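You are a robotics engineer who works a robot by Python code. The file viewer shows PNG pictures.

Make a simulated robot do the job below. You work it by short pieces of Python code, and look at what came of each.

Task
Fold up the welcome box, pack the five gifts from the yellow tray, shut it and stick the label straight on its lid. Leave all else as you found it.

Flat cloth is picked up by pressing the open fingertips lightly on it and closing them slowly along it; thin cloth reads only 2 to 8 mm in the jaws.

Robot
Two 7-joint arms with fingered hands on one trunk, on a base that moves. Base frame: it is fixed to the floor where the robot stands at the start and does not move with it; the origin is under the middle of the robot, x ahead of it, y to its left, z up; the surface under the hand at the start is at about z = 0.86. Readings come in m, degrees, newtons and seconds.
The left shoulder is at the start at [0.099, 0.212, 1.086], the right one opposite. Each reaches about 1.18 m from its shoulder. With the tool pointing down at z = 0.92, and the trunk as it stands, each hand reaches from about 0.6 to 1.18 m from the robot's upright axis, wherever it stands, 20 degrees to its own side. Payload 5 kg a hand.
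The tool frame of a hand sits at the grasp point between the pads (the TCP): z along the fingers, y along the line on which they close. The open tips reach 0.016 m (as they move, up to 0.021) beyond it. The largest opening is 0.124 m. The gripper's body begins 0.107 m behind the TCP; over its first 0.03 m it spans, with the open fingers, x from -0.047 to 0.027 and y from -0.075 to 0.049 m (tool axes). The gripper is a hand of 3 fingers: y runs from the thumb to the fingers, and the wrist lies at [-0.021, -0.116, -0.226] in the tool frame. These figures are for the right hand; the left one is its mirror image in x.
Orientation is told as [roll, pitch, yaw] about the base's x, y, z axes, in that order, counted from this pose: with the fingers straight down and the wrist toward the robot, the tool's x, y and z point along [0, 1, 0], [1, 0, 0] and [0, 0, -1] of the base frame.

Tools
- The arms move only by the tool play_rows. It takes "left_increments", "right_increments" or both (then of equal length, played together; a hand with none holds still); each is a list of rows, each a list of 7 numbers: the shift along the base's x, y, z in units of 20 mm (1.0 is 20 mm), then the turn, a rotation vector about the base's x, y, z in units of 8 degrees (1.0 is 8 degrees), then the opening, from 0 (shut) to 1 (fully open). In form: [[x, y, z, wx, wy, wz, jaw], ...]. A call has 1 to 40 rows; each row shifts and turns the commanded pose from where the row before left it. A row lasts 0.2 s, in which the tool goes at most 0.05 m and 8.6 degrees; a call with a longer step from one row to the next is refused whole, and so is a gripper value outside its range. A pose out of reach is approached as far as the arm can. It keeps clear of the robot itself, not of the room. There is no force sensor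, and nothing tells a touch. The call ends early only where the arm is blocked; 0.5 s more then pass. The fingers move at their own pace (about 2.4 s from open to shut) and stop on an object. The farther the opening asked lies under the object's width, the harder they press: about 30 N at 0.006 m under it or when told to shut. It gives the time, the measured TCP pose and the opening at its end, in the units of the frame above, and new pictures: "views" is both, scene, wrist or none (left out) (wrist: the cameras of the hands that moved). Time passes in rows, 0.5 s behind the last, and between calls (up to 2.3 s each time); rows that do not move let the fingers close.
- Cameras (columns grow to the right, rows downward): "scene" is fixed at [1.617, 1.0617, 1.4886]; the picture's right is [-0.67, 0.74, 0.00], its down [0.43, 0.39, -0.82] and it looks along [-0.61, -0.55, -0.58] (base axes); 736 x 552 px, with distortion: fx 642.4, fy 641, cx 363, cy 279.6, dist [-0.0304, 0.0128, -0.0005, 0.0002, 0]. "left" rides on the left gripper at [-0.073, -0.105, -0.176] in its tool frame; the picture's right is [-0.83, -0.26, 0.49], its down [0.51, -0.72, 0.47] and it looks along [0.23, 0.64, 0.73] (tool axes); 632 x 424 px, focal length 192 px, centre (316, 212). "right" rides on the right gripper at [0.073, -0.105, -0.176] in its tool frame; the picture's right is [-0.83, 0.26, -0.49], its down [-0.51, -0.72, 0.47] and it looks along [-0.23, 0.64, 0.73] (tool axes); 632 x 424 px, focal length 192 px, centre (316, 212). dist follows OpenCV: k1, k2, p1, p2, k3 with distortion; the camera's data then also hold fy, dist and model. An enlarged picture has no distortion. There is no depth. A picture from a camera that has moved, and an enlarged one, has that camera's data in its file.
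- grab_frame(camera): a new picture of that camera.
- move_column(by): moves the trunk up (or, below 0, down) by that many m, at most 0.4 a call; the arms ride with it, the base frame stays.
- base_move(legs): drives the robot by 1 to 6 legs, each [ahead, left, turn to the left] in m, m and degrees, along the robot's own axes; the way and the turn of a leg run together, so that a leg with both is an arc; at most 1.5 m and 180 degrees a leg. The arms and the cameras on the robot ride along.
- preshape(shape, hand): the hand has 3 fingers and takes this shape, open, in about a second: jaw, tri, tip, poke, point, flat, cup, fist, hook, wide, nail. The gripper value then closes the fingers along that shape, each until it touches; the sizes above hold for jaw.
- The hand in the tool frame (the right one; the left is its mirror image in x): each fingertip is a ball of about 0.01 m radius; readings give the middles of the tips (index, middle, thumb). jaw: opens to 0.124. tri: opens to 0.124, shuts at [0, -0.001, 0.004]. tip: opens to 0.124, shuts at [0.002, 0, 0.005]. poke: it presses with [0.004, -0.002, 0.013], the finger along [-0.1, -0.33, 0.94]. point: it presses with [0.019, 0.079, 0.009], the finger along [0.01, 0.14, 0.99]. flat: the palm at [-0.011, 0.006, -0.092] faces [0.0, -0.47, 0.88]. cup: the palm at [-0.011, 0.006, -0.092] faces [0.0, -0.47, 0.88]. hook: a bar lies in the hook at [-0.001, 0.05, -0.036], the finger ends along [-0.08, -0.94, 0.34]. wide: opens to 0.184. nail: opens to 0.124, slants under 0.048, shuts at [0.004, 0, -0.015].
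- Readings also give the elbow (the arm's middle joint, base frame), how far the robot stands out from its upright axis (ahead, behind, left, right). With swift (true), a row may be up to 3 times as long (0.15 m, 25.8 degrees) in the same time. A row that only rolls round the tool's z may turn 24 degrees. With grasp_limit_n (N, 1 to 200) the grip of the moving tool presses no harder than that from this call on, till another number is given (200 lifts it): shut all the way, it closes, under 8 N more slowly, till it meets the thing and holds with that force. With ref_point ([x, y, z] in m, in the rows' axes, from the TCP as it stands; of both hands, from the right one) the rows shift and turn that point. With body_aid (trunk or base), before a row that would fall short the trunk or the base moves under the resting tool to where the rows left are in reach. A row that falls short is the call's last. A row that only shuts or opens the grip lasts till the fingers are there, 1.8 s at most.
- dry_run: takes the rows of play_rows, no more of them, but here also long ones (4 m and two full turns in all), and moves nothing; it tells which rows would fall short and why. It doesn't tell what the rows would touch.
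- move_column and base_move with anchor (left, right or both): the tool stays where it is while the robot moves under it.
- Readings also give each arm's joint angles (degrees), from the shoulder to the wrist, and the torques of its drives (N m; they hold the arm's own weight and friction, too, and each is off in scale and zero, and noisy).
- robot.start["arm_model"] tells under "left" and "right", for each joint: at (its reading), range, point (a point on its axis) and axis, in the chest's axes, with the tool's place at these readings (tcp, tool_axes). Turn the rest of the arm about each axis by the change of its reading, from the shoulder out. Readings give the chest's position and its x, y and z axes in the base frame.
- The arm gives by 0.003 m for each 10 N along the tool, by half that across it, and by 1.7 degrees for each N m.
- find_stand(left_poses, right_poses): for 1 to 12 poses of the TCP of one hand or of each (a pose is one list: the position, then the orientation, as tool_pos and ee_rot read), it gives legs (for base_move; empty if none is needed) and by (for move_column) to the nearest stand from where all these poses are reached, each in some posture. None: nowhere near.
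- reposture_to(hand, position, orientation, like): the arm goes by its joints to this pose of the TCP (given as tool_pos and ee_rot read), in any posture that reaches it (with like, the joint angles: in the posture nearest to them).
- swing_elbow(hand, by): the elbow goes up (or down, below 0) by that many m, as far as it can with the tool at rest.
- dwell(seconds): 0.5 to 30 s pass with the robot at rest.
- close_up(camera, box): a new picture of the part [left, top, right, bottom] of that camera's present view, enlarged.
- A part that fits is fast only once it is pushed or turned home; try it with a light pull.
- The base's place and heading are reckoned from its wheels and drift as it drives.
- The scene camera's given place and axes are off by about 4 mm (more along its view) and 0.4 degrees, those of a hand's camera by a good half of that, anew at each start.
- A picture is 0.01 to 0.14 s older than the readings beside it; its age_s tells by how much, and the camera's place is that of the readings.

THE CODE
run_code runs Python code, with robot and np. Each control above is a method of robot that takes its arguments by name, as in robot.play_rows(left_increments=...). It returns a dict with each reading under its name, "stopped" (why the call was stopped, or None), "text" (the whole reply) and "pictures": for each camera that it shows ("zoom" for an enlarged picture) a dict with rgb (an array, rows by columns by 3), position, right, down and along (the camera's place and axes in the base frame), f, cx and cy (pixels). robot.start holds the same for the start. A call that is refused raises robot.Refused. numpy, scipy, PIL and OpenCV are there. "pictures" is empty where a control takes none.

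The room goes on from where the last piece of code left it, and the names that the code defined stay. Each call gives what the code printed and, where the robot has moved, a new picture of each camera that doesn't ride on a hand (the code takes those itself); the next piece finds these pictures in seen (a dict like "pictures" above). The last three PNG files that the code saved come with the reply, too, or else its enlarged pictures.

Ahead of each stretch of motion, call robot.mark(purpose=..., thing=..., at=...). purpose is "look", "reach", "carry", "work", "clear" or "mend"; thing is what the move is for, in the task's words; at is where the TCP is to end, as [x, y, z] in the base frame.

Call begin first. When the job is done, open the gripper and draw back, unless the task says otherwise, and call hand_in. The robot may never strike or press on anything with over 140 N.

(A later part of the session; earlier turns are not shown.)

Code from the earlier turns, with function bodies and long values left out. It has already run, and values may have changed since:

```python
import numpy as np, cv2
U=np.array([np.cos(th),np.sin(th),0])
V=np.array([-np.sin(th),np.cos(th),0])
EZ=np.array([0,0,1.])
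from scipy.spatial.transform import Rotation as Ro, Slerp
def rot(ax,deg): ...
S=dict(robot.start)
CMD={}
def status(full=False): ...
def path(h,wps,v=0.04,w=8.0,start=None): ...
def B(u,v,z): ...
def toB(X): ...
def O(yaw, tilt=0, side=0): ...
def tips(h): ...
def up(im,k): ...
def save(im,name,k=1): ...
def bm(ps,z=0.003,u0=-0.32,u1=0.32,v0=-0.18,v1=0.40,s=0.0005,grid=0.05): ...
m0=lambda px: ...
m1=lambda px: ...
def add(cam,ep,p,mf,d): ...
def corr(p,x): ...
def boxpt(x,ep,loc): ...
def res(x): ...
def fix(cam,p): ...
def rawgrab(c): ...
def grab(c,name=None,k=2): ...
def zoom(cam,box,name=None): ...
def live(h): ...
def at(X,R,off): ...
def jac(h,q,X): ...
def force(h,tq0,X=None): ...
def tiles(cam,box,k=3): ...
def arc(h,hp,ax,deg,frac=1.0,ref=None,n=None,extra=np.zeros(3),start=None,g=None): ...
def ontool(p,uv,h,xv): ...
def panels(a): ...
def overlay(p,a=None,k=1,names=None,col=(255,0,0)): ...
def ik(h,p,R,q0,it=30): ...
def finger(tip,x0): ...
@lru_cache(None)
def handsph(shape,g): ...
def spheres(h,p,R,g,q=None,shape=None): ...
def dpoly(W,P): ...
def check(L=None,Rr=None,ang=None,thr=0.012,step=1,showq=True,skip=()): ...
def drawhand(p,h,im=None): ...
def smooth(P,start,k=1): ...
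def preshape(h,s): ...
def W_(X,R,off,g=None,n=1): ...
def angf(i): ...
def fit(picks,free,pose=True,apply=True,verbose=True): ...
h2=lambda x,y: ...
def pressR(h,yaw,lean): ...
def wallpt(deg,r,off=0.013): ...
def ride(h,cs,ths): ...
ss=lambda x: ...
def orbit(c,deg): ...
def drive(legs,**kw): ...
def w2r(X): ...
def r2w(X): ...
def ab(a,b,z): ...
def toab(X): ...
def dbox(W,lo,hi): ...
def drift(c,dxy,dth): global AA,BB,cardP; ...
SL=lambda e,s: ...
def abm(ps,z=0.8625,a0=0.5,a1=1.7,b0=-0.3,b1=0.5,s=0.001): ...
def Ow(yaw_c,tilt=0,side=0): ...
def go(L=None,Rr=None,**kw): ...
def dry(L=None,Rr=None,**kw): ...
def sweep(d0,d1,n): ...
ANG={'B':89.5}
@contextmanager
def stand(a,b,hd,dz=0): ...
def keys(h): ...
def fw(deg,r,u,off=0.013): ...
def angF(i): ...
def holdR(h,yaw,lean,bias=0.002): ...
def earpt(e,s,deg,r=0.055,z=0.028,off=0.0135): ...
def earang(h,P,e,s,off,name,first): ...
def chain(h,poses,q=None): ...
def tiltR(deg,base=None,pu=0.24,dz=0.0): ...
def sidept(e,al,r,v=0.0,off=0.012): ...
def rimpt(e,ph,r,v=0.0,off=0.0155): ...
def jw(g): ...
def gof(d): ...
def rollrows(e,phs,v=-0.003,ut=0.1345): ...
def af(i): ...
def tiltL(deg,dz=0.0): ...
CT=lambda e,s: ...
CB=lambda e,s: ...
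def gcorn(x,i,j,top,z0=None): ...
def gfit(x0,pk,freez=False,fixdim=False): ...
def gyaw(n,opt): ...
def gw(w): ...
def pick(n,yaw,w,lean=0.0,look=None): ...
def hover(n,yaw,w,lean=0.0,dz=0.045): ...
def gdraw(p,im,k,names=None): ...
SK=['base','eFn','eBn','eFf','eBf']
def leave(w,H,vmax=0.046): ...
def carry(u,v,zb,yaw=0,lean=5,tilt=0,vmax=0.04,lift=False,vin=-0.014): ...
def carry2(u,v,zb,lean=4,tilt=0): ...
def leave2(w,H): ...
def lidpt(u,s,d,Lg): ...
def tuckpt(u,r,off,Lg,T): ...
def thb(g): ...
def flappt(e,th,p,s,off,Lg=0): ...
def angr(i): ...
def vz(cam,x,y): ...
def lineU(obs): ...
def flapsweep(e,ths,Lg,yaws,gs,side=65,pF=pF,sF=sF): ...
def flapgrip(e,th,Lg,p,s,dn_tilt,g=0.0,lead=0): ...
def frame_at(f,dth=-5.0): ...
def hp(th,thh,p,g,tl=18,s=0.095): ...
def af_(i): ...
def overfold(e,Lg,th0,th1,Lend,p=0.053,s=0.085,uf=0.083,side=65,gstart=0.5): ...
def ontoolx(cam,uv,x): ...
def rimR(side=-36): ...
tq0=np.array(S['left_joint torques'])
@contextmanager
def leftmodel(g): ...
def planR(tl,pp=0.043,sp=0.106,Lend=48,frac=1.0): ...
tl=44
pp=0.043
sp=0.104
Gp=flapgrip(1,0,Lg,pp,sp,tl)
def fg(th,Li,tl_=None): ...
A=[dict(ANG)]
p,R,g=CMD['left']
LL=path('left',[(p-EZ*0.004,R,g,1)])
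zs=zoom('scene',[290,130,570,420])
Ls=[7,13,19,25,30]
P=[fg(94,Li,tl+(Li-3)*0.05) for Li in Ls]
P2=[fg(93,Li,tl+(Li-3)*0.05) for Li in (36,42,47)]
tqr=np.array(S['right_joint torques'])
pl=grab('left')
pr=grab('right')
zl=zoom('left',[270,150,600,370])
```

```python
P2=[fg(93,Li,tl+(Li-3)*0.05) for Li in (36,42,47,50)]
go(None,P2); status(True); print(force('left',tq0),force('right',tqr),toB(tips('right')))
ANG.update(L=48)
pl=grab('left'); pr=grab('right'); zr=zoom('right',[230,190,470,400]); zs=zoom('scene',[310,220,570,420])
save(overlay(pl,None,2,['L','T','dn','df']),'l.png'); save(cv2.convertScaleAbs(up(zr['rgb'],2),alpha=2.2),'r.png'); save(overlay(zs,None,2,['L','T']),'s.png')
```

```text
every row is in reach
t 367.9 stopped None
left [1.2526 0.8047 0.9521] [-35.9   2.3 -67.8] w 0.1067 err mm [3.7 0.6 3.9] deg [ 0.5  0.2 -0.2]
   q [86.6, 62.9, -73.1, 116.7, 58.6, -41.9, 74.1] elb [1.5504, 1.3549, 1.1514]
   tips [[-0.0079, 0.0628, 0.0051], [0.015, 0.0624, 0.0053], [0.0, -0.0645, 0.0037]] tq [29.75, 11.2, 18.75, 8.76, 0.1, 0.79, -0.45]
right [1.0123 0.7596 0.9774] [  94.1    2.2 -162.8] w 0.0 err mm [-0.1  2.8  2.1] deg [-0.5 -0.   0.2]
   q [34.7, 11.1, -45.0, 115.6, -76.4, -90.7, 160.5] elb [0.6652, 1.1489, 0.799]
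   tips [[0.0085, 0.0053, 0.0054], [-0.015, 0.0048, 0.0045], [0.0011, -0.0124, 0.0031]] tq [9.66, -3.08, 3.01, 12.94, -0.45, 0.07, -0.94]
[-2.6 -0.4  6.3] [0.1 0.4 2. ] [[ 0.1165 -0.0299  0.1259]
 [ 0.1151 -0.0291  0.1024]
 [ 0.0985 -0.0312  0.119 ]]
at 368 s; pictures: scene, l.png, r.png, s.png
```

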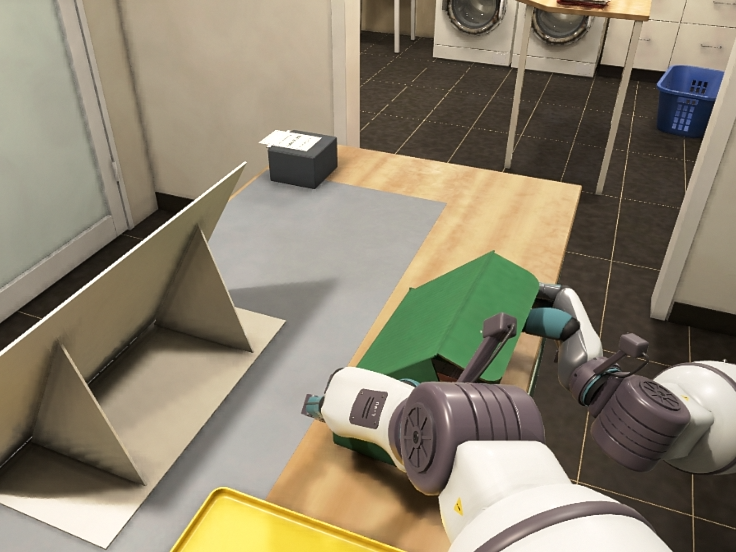

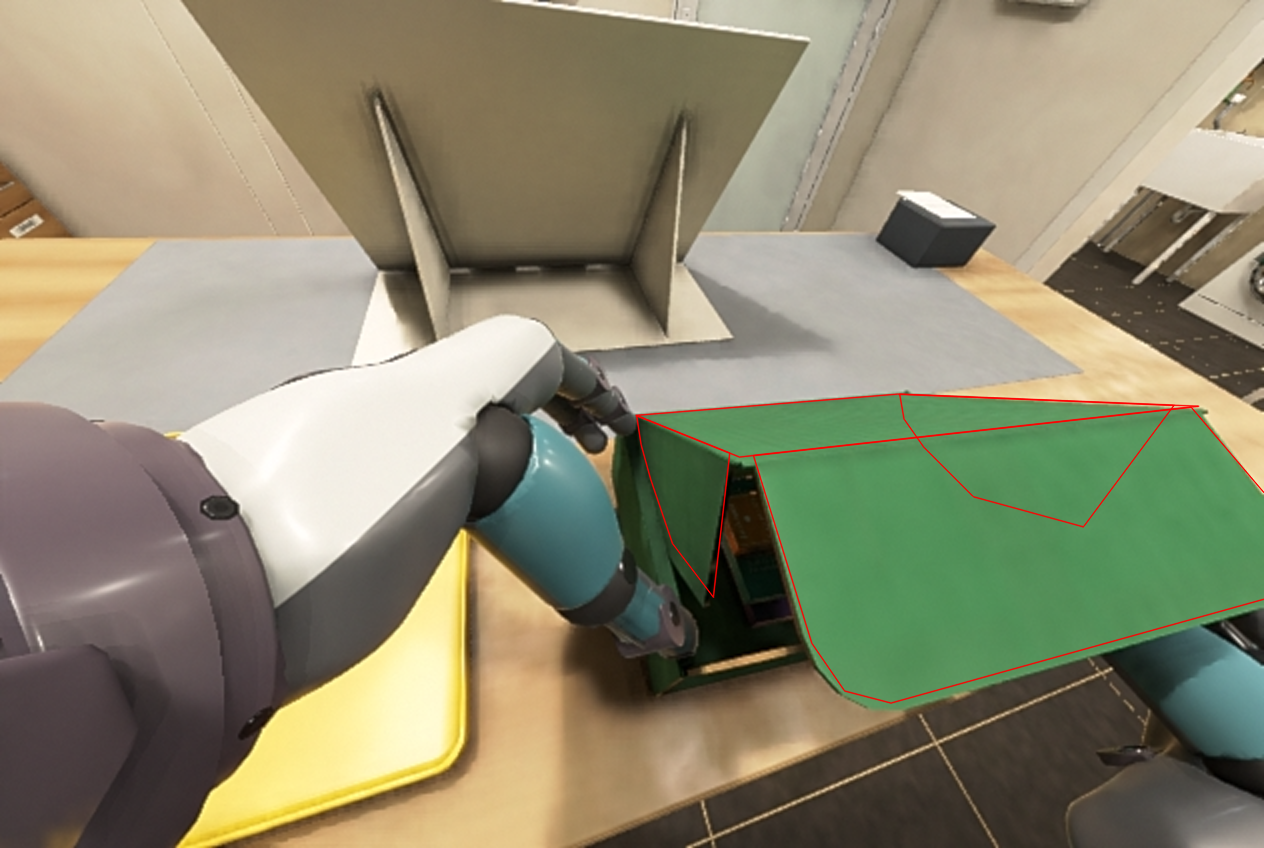

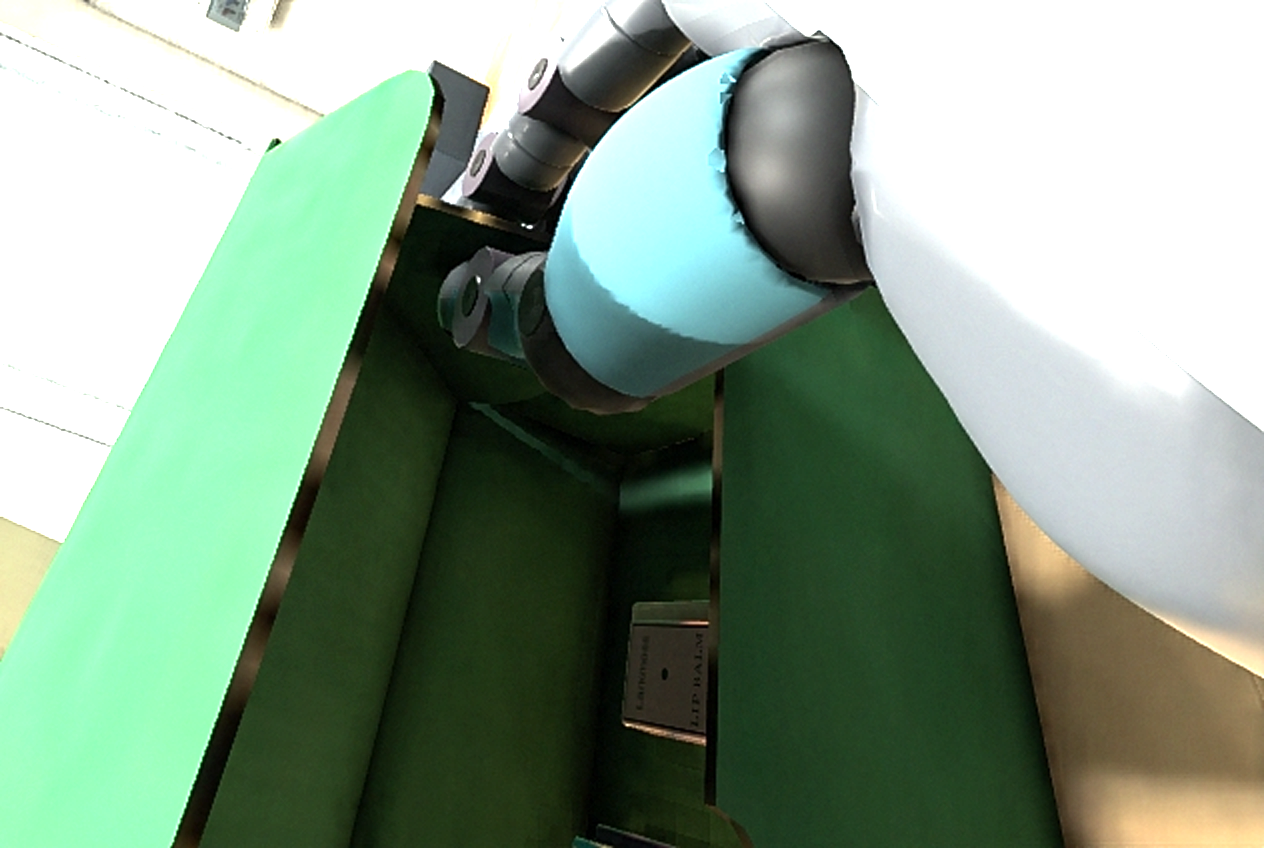

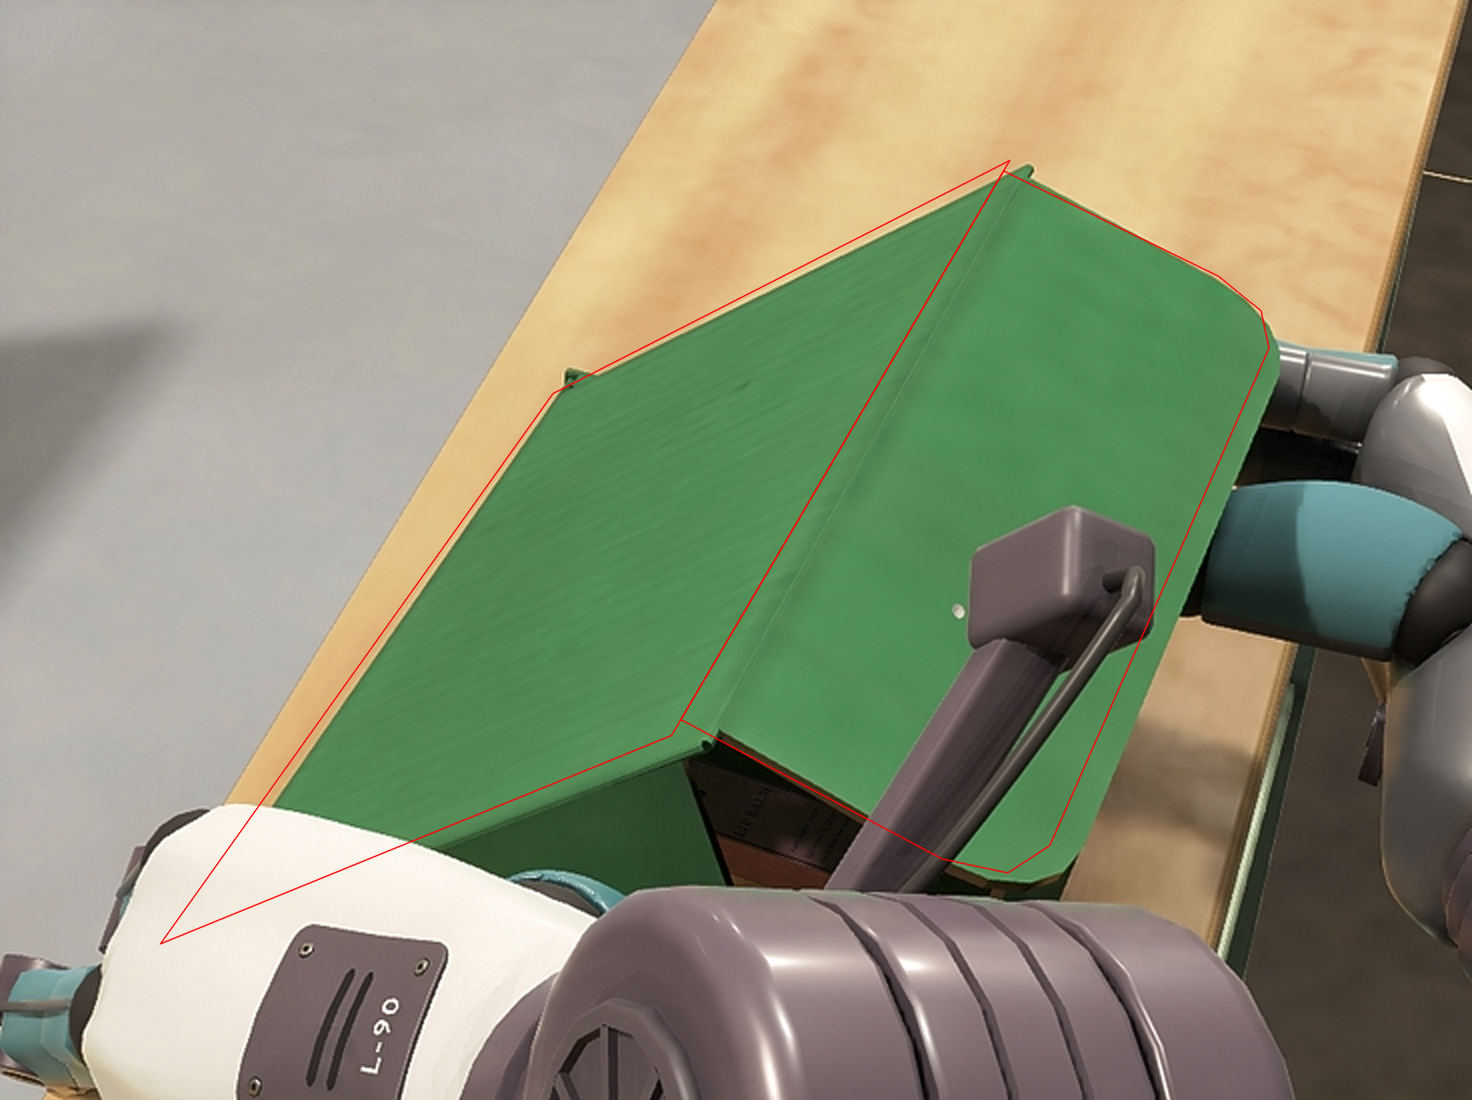

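```python
Pe=[fg(92,Li,tl+(Li-3)*0.05) for Li in (46,40,35,32)]
p,R,_=Pe[-1]
Po=path('right',[(p-R[:,2]*0.002,R,0.2,3),(p-R[:,2]*0.035+U*0.004,R,0.35,2)],start=Pe[-1])
Rt=O(90,-12,0); Rm=Slerp([0,1],Ro.from_matrix([R,Rt]))
Pw=path('right',[(B(0.135,-0.095,0.18),Rm(0.15).as_matrix(),0.55)],start=Po[-1])
P=Pe+Po+Pw
Pn=smooth(path('right',[(B(0.175,-0.085,0.205),Rm(0.5).as_matrix(),0.8),(B(0.165,-0.035,0.225),Rm(0.85).as_matrix(),1.0),(B(0.10,-0.02,0.228),Rt,1.0),(B(0.006,-0.018,0.222),Rt,1.0)],start=P[-1]),P[-1])
for Lr in (20,32):
    with leftmodel(0.85): check(None,P+Pn,lambda i:dict(ANG,L=[46,40,35,32][i] if i<4 else Lr),thr=0.015,skip=SK+['Sn','Rn','In','dn','F','B'])
dry(None,P+Pn); print(len(P))
```

```text
('left', 'L') rows 0-29 min 2 mm at 0 idx3 ['idx3']
('right', 'df') rows 0-26 min -4 mm at 3 th2 ['idx3', 'mid3', 'th2']
('right', 'Sf') rows 0-0 min 14 mm at 0 mid3 ['mid3']
('right', 'Rf') rows 0-0 min 14 mm at 0 mid3 ['mid3']
('right', 'IK') rows 13-22 min -27 mm at 16  ['']
('right', 'L') rows 25-29 min 1 mm at 26 mid3 ['idx3', 'mid3']
('right', 'T') rows 25-26 min 13 mm at 25 idx3 ['idx3']
right 30 q [  91.   22.  -52.  111.   49. -115.   65.] elbowB [ 0.3879 -0.1933  0.2333]
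('left', 'L') rows 0-29 min 2 mm at 0 idx3 ['idx3']
('right', 'df') rows 0-8 min -4 mm at 3 th2 ['th2']
('right', 'Sf') rows 0-0 min 14 mm at 0 mid3 ['mid3']
('right', 'Rf') rows 0-0 min 14 mm at 0 mid3 ['mid3']
('right', 'IK') rows 13-22 min -27 mm at 16  ['']
right 30 q [  91.   22.  -52.  111.   49. -115.   65.] elbowB [ 0.3879 -0.1933  0.2333]
right hand would fall short: row 14, 15, 16, 17, 18 (row 14: joint 4 at its end (1 is at the shoulder); short by 0.003 m and 2.0 degrees; another posture of the arm reaches the last pose; with body_aid the robot looks for a place from which the rows are in reach)
12
at 368 s; pictures: scene
```

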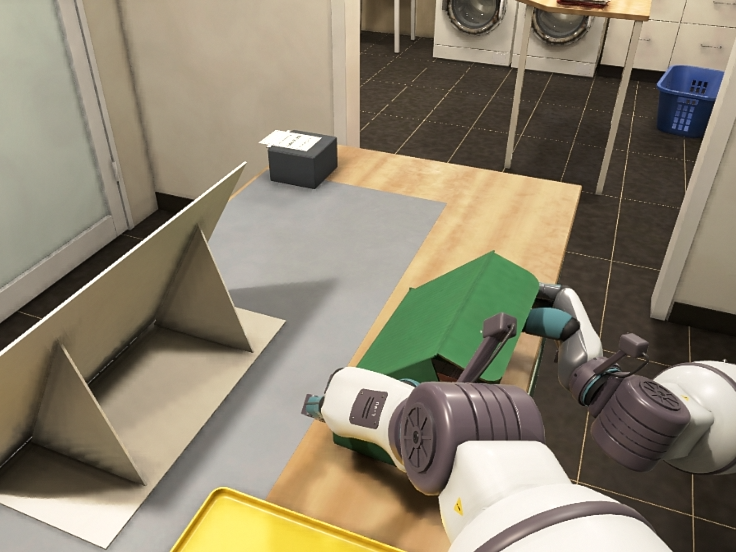

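```python
Pw=path('right',[(B(0.14,-0.075,0.18),rot(EZ,20)@rot(U,-6)@R,0.5)],start=Po[-1]); P=Pe+Po+Pw
Pn=smooth(path('right',[(B(0.19,-0.045,0.205),O(50,0,52),0.8),(B(0.175,-0.015,0.225),O(78,-6,24),1.0),(B(0.10,-0.01,0.228),O(90,-8,5),1.0),(B(0.006,-0.01,0.225),O(90,-8,0),1.0)],start=P[-1]),P[-1])
for Lr in (22,32):
    with leftmodel(0.85): check(None,P+Pn,lambda i:dict(ANG,L=[46,40,35,32][i] if i<4 else Lr),thr=0.015,skip=SK+['Sn','Rn','In','dn','F','B'])
dry(None,P+Pn); print(len(P))
```

```text
('left', 'L') rows 0-28 min 2 mm at 0 idx3 ['idx3']
('right', 'df') rows 0-7 min -4 mm at 3 th2 ['th2']
('right', 'Sf') rows 0-0 min 14 mm at 0 mid3 ['mid3']
('right', 'Rf') rows 0-0 min 14 mm at 0 mid3 ['mid3']
('right', 'IK') rows 13-14 min -5 mm at 14  ['']
right 29 q [  89.   21.  -50.  112.   43. -115.   63.] elbowB [ 0.3818 -0.197   0.2195]
('left', 'L') rows 0-28 min 2 mm at 0 idx3 ['idx3']
('right', 'df') rows 0-8 min -4 mm at 3 th2 ['th2']
('right', 'Sf') rows 0-0 min 14 mm at 0 mid3 ['mid3']
('right', 'Rf') rows 0-0 min 14 mm at 0 mid3 ['mid3']
('right', 'IK') rows 13-14 min -5 mm at 14  ['']
('right', 'T') rows 25-28 min 11 mm at 28 th2 ['th2']
right 29 q [  89.   21.  -50.  112.   43. -115.   63.] elbowB [ 0.3818 -0.197   0.2195]
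right hand would fall short: row 14, 15, 16 (row 14: joint 4 at its end (1 is at the shoulder); short by 0.006 m and 4.0 degrees; another posture of the arm reaches the last pose; with body_aid the robot looks for a place from which the rows are in reach)
12
at 368 s; pictures: scene
```

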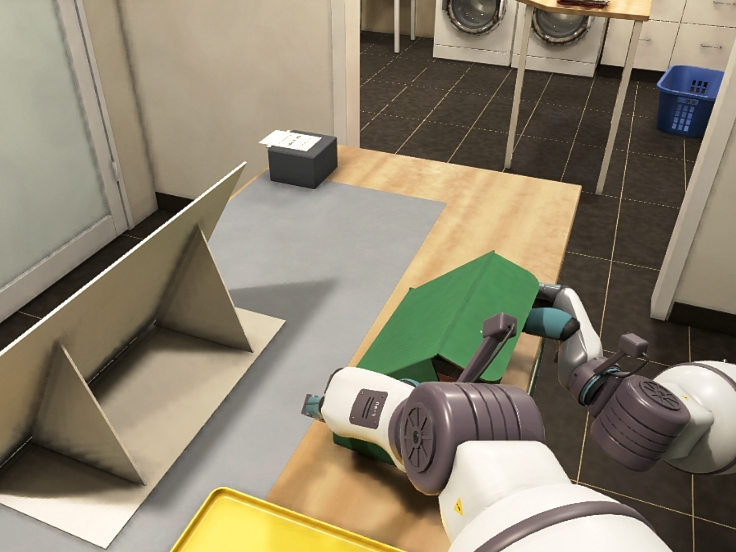

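```python
Pw=path('right',[(B(0.148,-0.058,0.168),rot(EZ,14)@rot(U,-8)@R,0.4)],start=Po[-1]); P=Pe+Po+Pw
Pn=smooth(path('right',[(B(0.185,-0.008,0.185),O(45,0,48),0.7),(B(0.178,0.0,0.222),O(76,-6,22),1.0),(B(0.10,-0.008,0.229),O(90,-8,5),1.0),(B(0.006,-0.012,0.227),O(90,-8,0),1.0)],start=P[-1]),P[-1])
for Lr in (22,32):
    with leftmodel(0.85): check(None,P+Pn,lambda i:dict(ANG,L=[46,40,35,32][i] if i<4 else Lr),thr=0.015,skip=SK+['Sn','Rn','In','dn','F','B'])
dry(None,P+Pn); print(len(P))
```

```text
('left', 'L') rows 0-28 min 2 mm at 0 idx3 ['idx3']
('right', 'df') rows 0-7 min -4 mm at 3 th2 ['th2']
('right', 'Sf') rows 0-0 min 14 mm at 0 mid3 ['mid3']
('right', 'Rf') rows 0-0 min 14 mm at 0 mid3 ['mid3']
right 29 q [  89.   21.  -51.  112.   44. -115.   63.] elbowB [ 0.3835 -0.1962  0.2228]
('left', 'L') rows 0-28 min 2 mm at 0 idx3 ['idx3']
('right', 'df') rows 0-10 min -4 mm at 3 th2 ['th2']
('right', 'Sf') rows 0-0 min 14 mm at 0 mid3 ['mid3']
('right', 'Rf') rows 0-0 min 14 mm at 0 mid3 ['mid3']
('right', 'T') rows 25-28 min 13 mm at 26 th2 ['th2']
right 29 q [  89.   21.  -51.  112.   44. -115.   63.] elbowB [ 0.3835 -0.1962  0.2228]
every row is in reach
12
at 368 s; pictures: scene
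```

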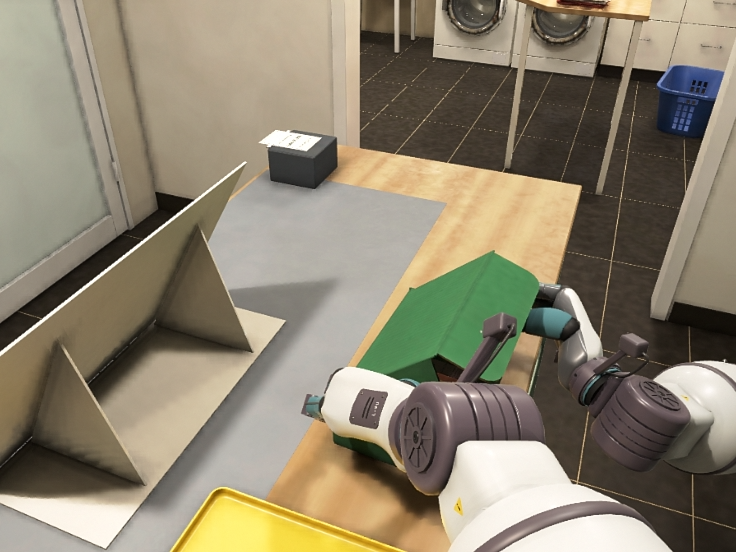

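```python
robot.mark(purpose='clear',thing='welcome box (right dust flap)',at=[float(x) for x in P[-1][0]])
go(None,P); status()
ANG.update(L=28,df=90)
pl=grab('left'); pr=grab('right'); zs=zoom('scene',[310,170,600,420])
save(overlay(pl,None,2,['L','T','dn','df']),'l.png'); save(overlay(pr,None,2,['L','T','df','Sf']),'r.png'); save(overlay(zs,None,2,['L','T']),'s.png')
```

```text
every row is in reach
t 372.3 stopped None
left [1.2529 0.8047 0.9519] [-36.1   2.1 -67.7] w 0.1067 err mm [4.  0.6 3.7] deg [ 0.3  0.3 -0. ]
   q [86.6, 63.0, -72.9, 116.9, 58.3, -41.9, 74.4] elb [1.5485, 1.3544, 1.1459]
right [0.9698 0.7705 1.0292] [  68.8    0.8 -148.7] w 0.0475 err mm [0.3 0.7 1. ] deg [-0.2 -0.1  0.3]
   q [35.0, 14.2, -34.8, 137.6, -46.1, -95.1, 121.9] elb [0.6421, 1.1341, 0.7995]
at 372 s; pictures: scene, l.png, r.png, s.png
```

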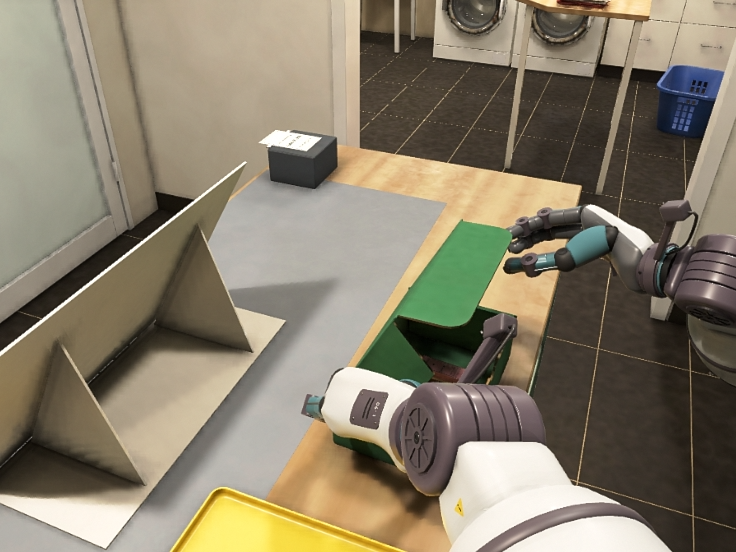

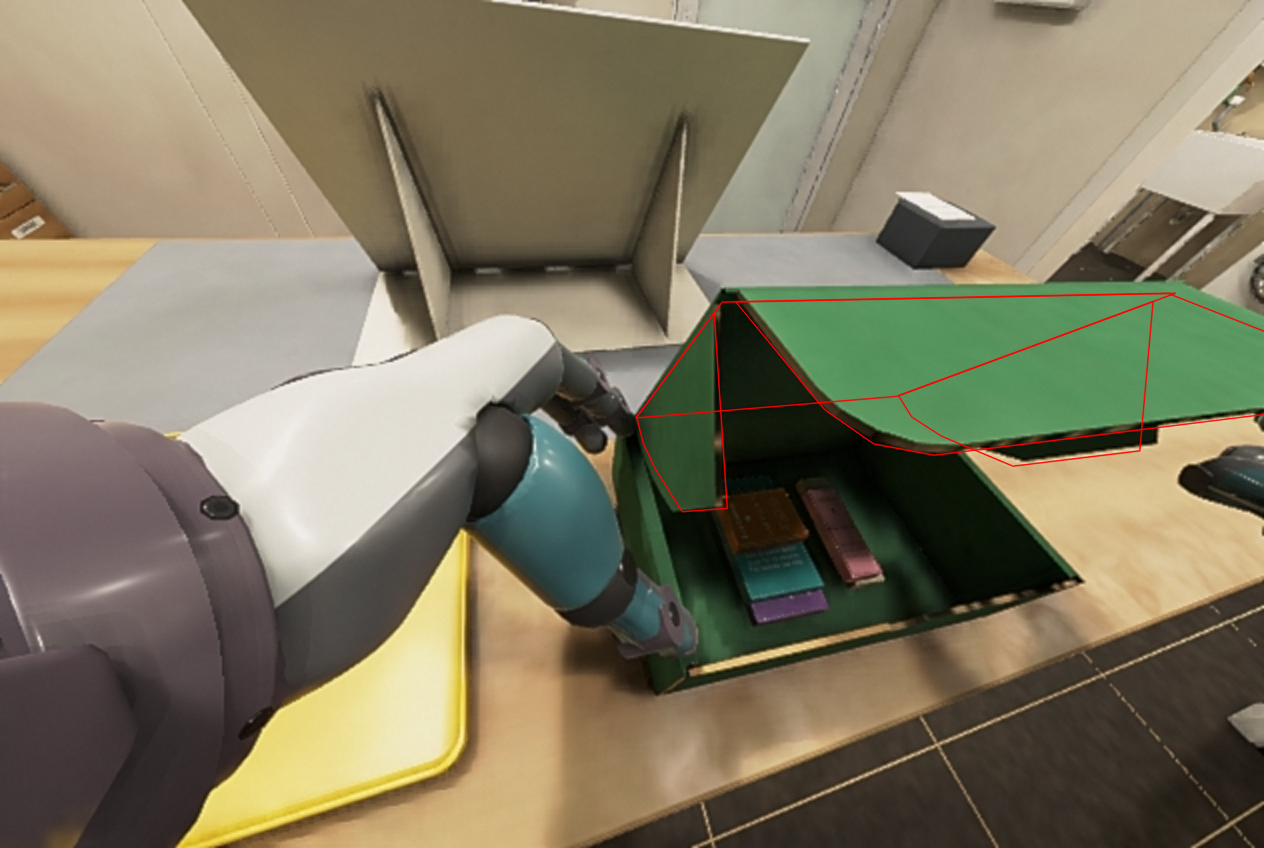

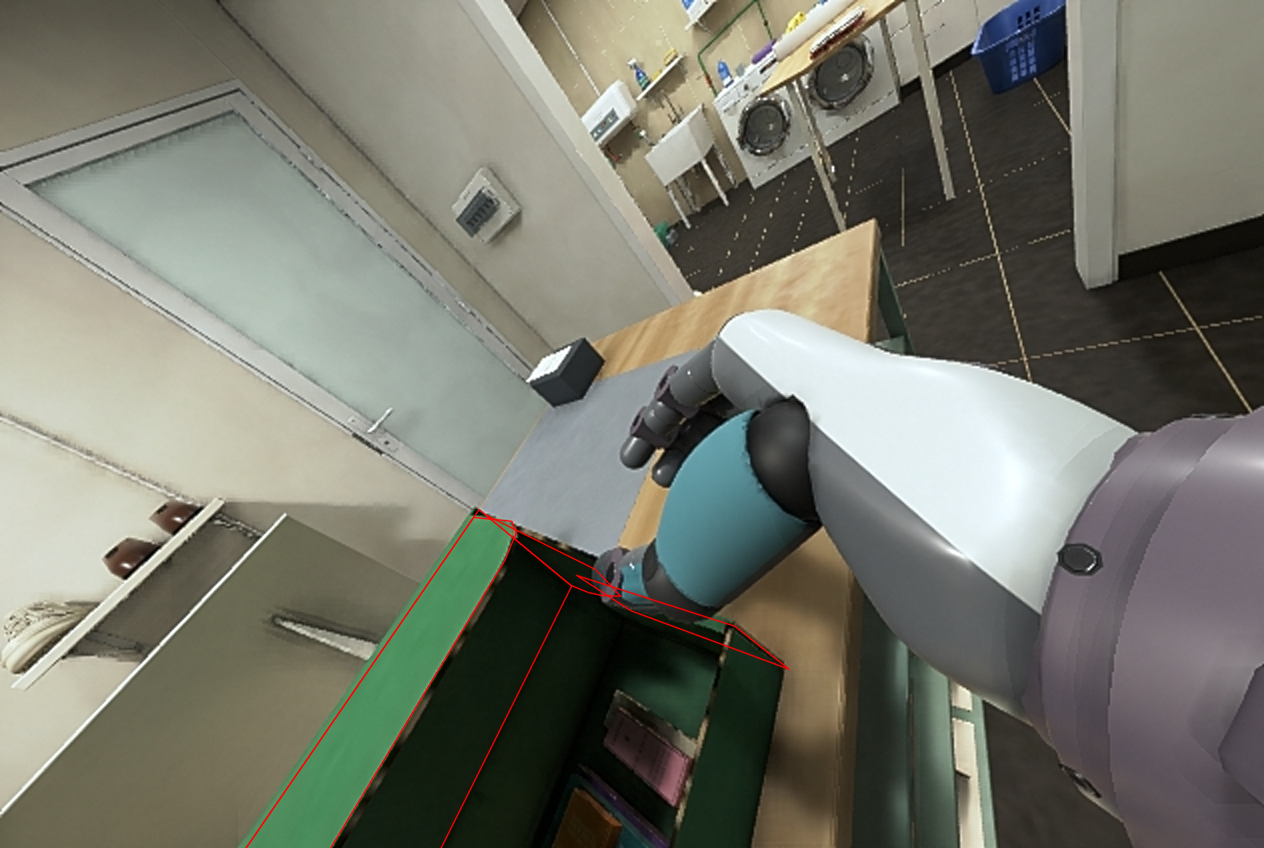

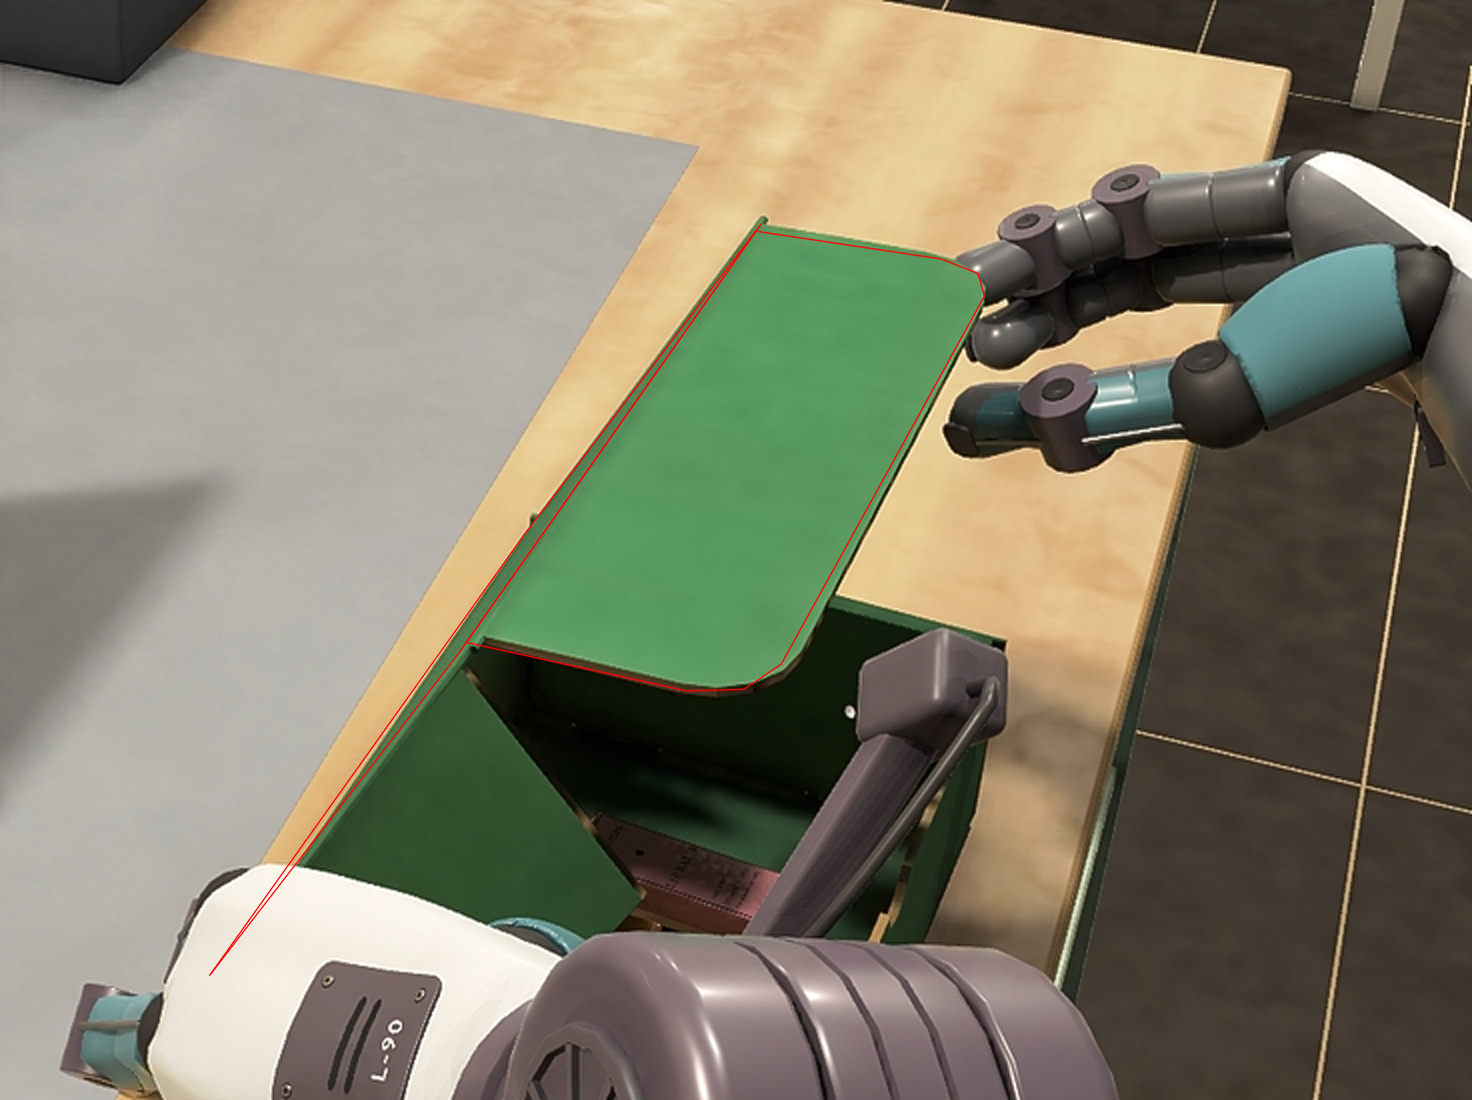

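```python
uT=0.004; sT=0.118; rT=0.043
def two(Fp,Tp):
    d=toB(Fp)-toB(Tp); w=np.hypot(d[1],d[2])/2; tilt=np.degrees(np.arctan2(d[2],d[1])); R=O(90,tilt)
    return [(Fp+Tp)/2-R[:,2]*0.004,R,(w-0.0105)/0.0615]
def LT(L_,T_,s=None): return two(lidpt(uT,s or sT,-0.012,L_),tuckpt(uT,rT,0.012,L_,T_))
def Fo(L_,tilt,g,s=None,off=0.012):
    R=O(90,tilt); return [at(lidpt(uT,s or sT,-off,L_),R,jw(g)),R,g]
Pn=smooth(path('right',[(B(0.185,-0.008,0.185),O(45,0,48),0.7),(B(0.178,0.0,0.222),O(76,-6,22),1.0),(B(0.10,-0.012,0.226),O(90,-8,5),1.0),(B(0.03,-0.02,0.219),O(90,-9,0),1.0)]+[tuple(Fo(28,-10,1.0,off=0.02))]),CMD['right'])
seqF=[(31,-10,1.0),(36,-10,0.93),(41,-10,0.85),(45,-10,0.77),(48,-10,0.69),(49.5,-10,0.61)]
seqT=[(50,58),(51,66),(52,74),(53,82),(54,90),(55,97),(56,103),(57.5,108)]
Pf=[Fo(*x) for x in seqF]; Pt=[LT(*x) for x in seqT]
print([ (round(np.degrees(np.arctan2(x[1][2,1],x[1][:,1]@V))),round(x[2],2)) for x in Pt])
P=Pn+Pf+Pt; P=path('right',[tuple(x) for x in P]); print(len(P),len(Pn+Pf+Pt))
A=[dict(ANG)]*len(Pn)+[dict(ANG,L=x[0]) for x in seqF]+[dict(ANG,L=a,T=b) for a,b in seqT]
Pe=[LT(*x) for x in[(61,108),(65,107),(69,105)]]; A+=[dict(ANG,L=a,T=b) for a,b in[(61,108),(65,107),(69,105)]]
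with leftmodel(0.85): check(None,Pn+Pf+Pt+Pe,lambda i:A[i],thr=0.012,skip=SK+['Sn','Rn','In','dn','B'])
dry(None,P+Pe)
```

```text
[(-8, np.float64(0.48)), (-3, np.float64(0.47)), (3, np.float64(0.45)), (8, np.float64(0.44)), (13, np.float64(0.42)), (18, np.float64(0.4)), (23, np.float64(0.38)), (27, np.float64(0.36))]
31 31
('left', 'F') rows 0-33 min 7 mm at 0 th2 ['th2']
('left', 'L') rows 0-33 min -1 mm at 33 idx3 ['idx3']
('right', 'L') rows 16-33 min -2 mm at 25 mid3 ['mid3']
('right', 'T') rows 20-33 min 0 mm at 23 th2 ['th2']
('left', 'T') rows 31-33 min 5 mm at 33 th2 ['th2']
('right', 'F') rows 33-33 min 5 mm at 33 th2 ['th2']
right 34 q [ 76.  32. -77. 132. -17. -98.  77.] elbowB [ 0.4587 -0.2779  0.1365]
every row is in reach
at 372 s; pictures: scene
```

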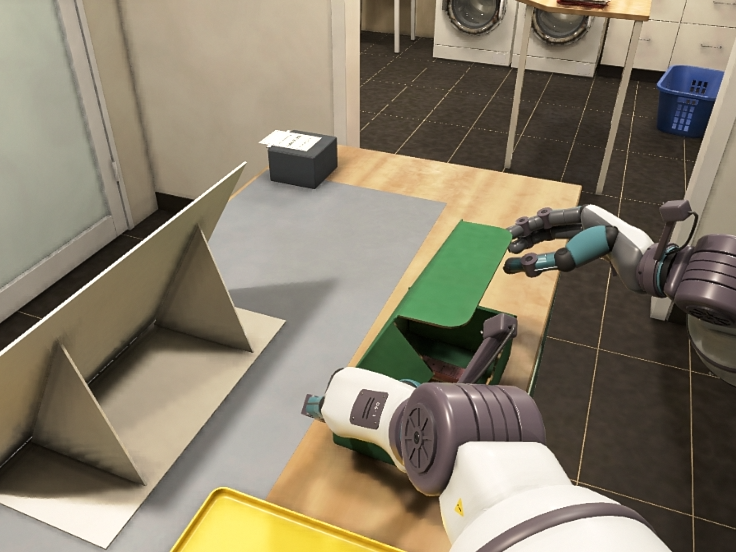

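```python
robot.mark(purpose='reach',thing='welcome box (lid)',at=[float(x) for x in Pn[-1][0]])
go(None,Pn,grasp_limit_n=200)
robot.mark(purpose='work',thing='welcome box (lid and tuck flap)',at=[float(x) for x in Pt[-1][0]])
go(None,Pf+[Fo(50,-9,0.54)]+Pt[:4]); status(True); print(toB(tips('right')),force('left',tq0))
ANG.update(L=53,T=82)
pl=grab('left'); pr=grab('right'); zs=zoom('scene',[310,170,600,420])
save(overlay(pl,None,2,['L','T','F']),'l.png'); save(overlay(pr,None,2,['L','T','F']),'r.png'); save(overlay(zs,None,2,['L','T']),'s.png')
```

```text
every row is in reach
every row is in reach
t 379.6 stopped None
left [1.2528 0.805  0.9519] [-36.    2.1 -67.8] w 0.1065 err mm [3.9 0.9 3.7] deg [ 0.3  0.2 -0.1]
   q [86.5, 63.0, -73.0, 116.7, 58.5, -41.8, 74.2] elb [1.5494, 1.3587, 1.1495]
   tips [[-0.0077, 0.0626, 0.0048], [0.015, 0.0624, 0.0053], [0.0001, -0.063, 0.0034]] tq [30.99, 11.59, 18.96, 8.41, -0.04, 0.87, -0.37]
right [1.1096 0.8045 1.0217] [  0.3  -8.2 -71.2] w 0.1139 err mm [-0.3  0.4  0.7] deg [-0.1 -0.3 -0. ]
   q [98.8, 32.3, -77.3, 125.8, 34.8, -99.6, 84.3] elb [0.6274, 0.8068, 1.1503]
   tips [[0.009, 0.0581, 0.008], [-0.0159, 0.0643, 0.0042], [0.0, -0.0629, 0.0042]] tq [21.36, 3.85, 18.64, 0.55, -0.98, -0.44, -0.07]
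[[-0.0048  0.0131  0.1619]
 [ 0.0201  0.0187  0.1664]
 [ 0.0041 -0.1072  0.1484]] [-2.2 -1.3  5.7]
at 380 s; pictures: scene, l.png, r.png, s.png
```

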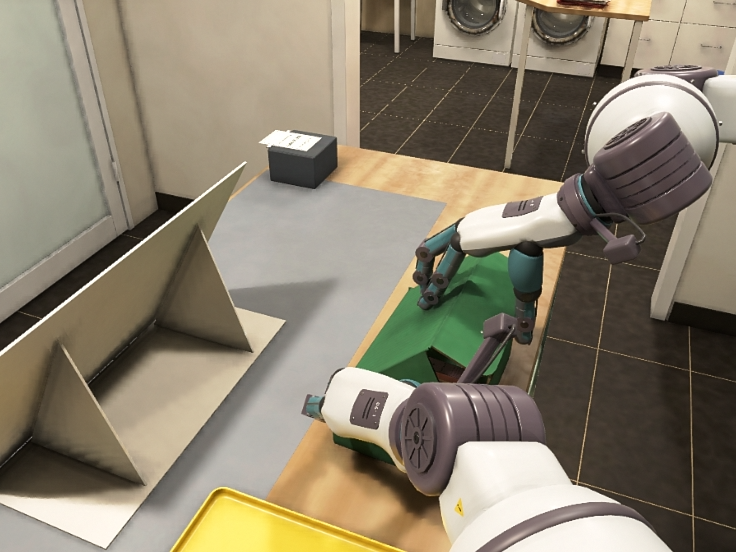

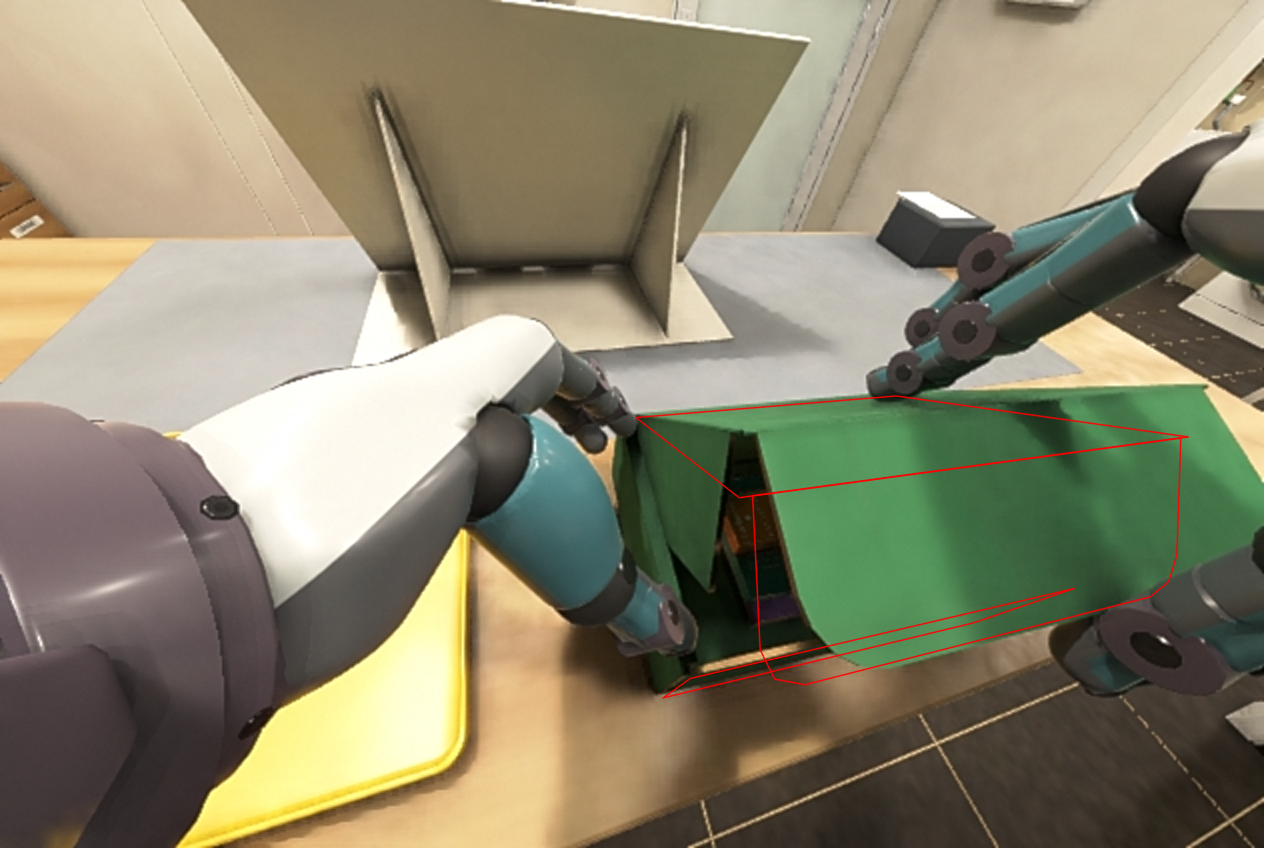

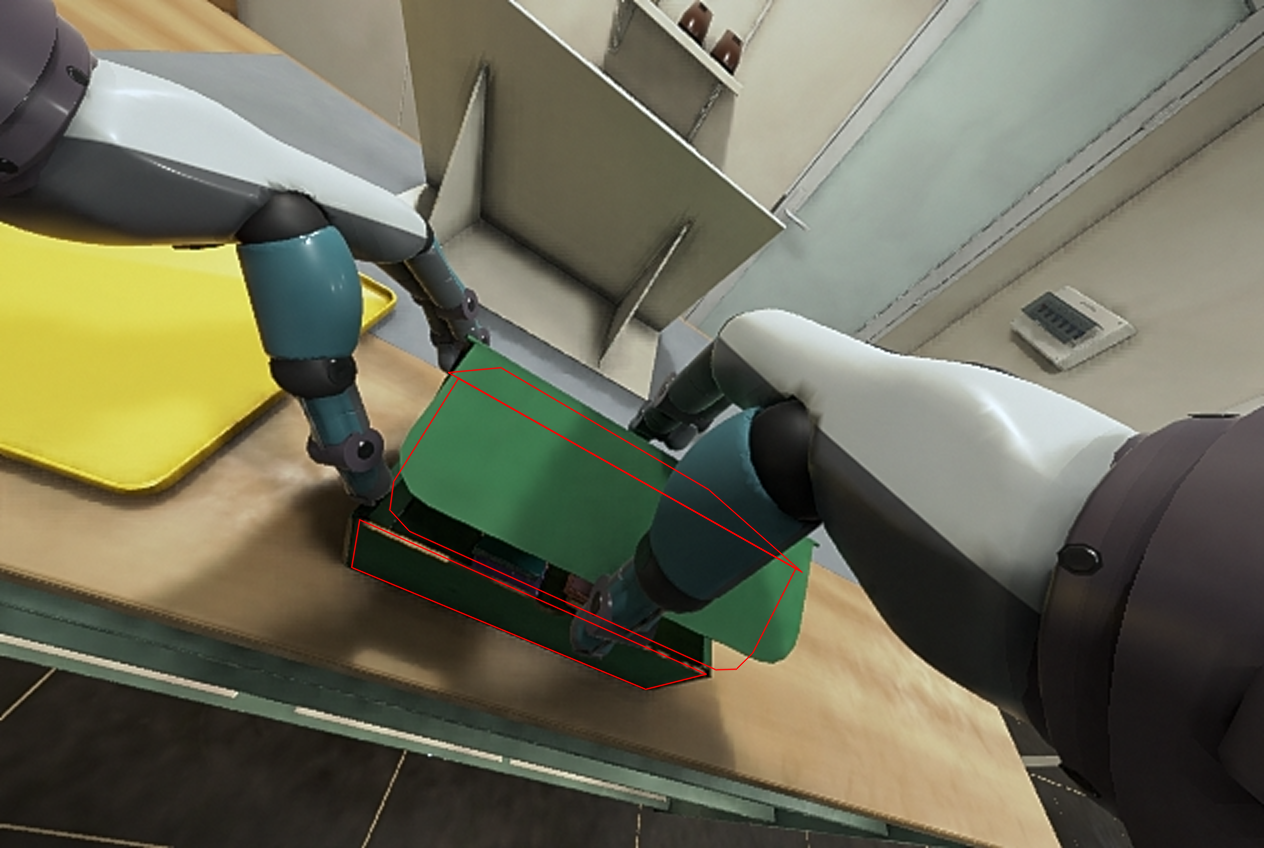

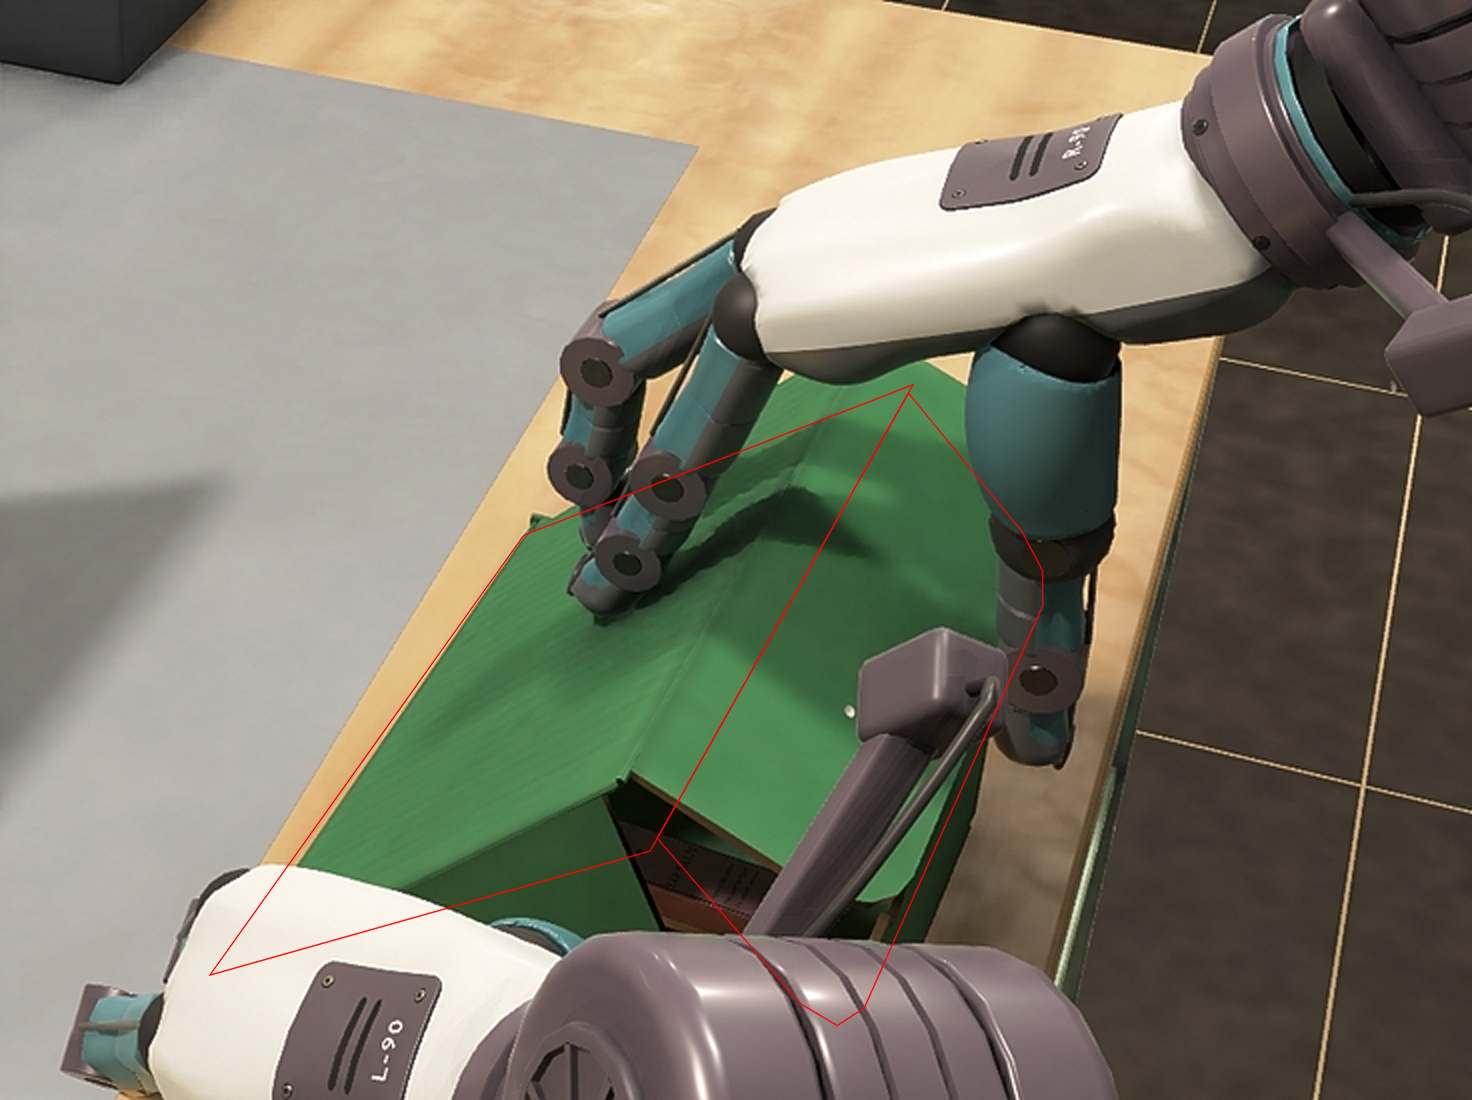

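```python
r=robot.grab_frame(camera='right'); print(r['text'][:1500])
r=robot.dry_run(right_increments=[[0,0,0,0,0,0,0.44]]); print(r['text'])
pl=grab('left'); pr=grab('right'); zs=zoom('scene',[390,230,570,380])
save(overlay(pl,dict(ANG,L=45,T=58),2,['L','T','F']),'l.png'); save(overlay(pr,dict(ANG,L=45,T=58),2,['L','T','F']),'r.png'); save(overlay(zs,dict(ANG,L=45,T=58),2,['L','T']),'s.png')
```

```text
taken
every row is in reach
right fingertips at the last pose, as now bent (base frame): [[1.136, 0.752, 1.022], [1.116, 0.738, 1.026], [1.09, 0.862, 1.008]]
at 380 s; pictures: scene, l.png, r.png, s.png
```

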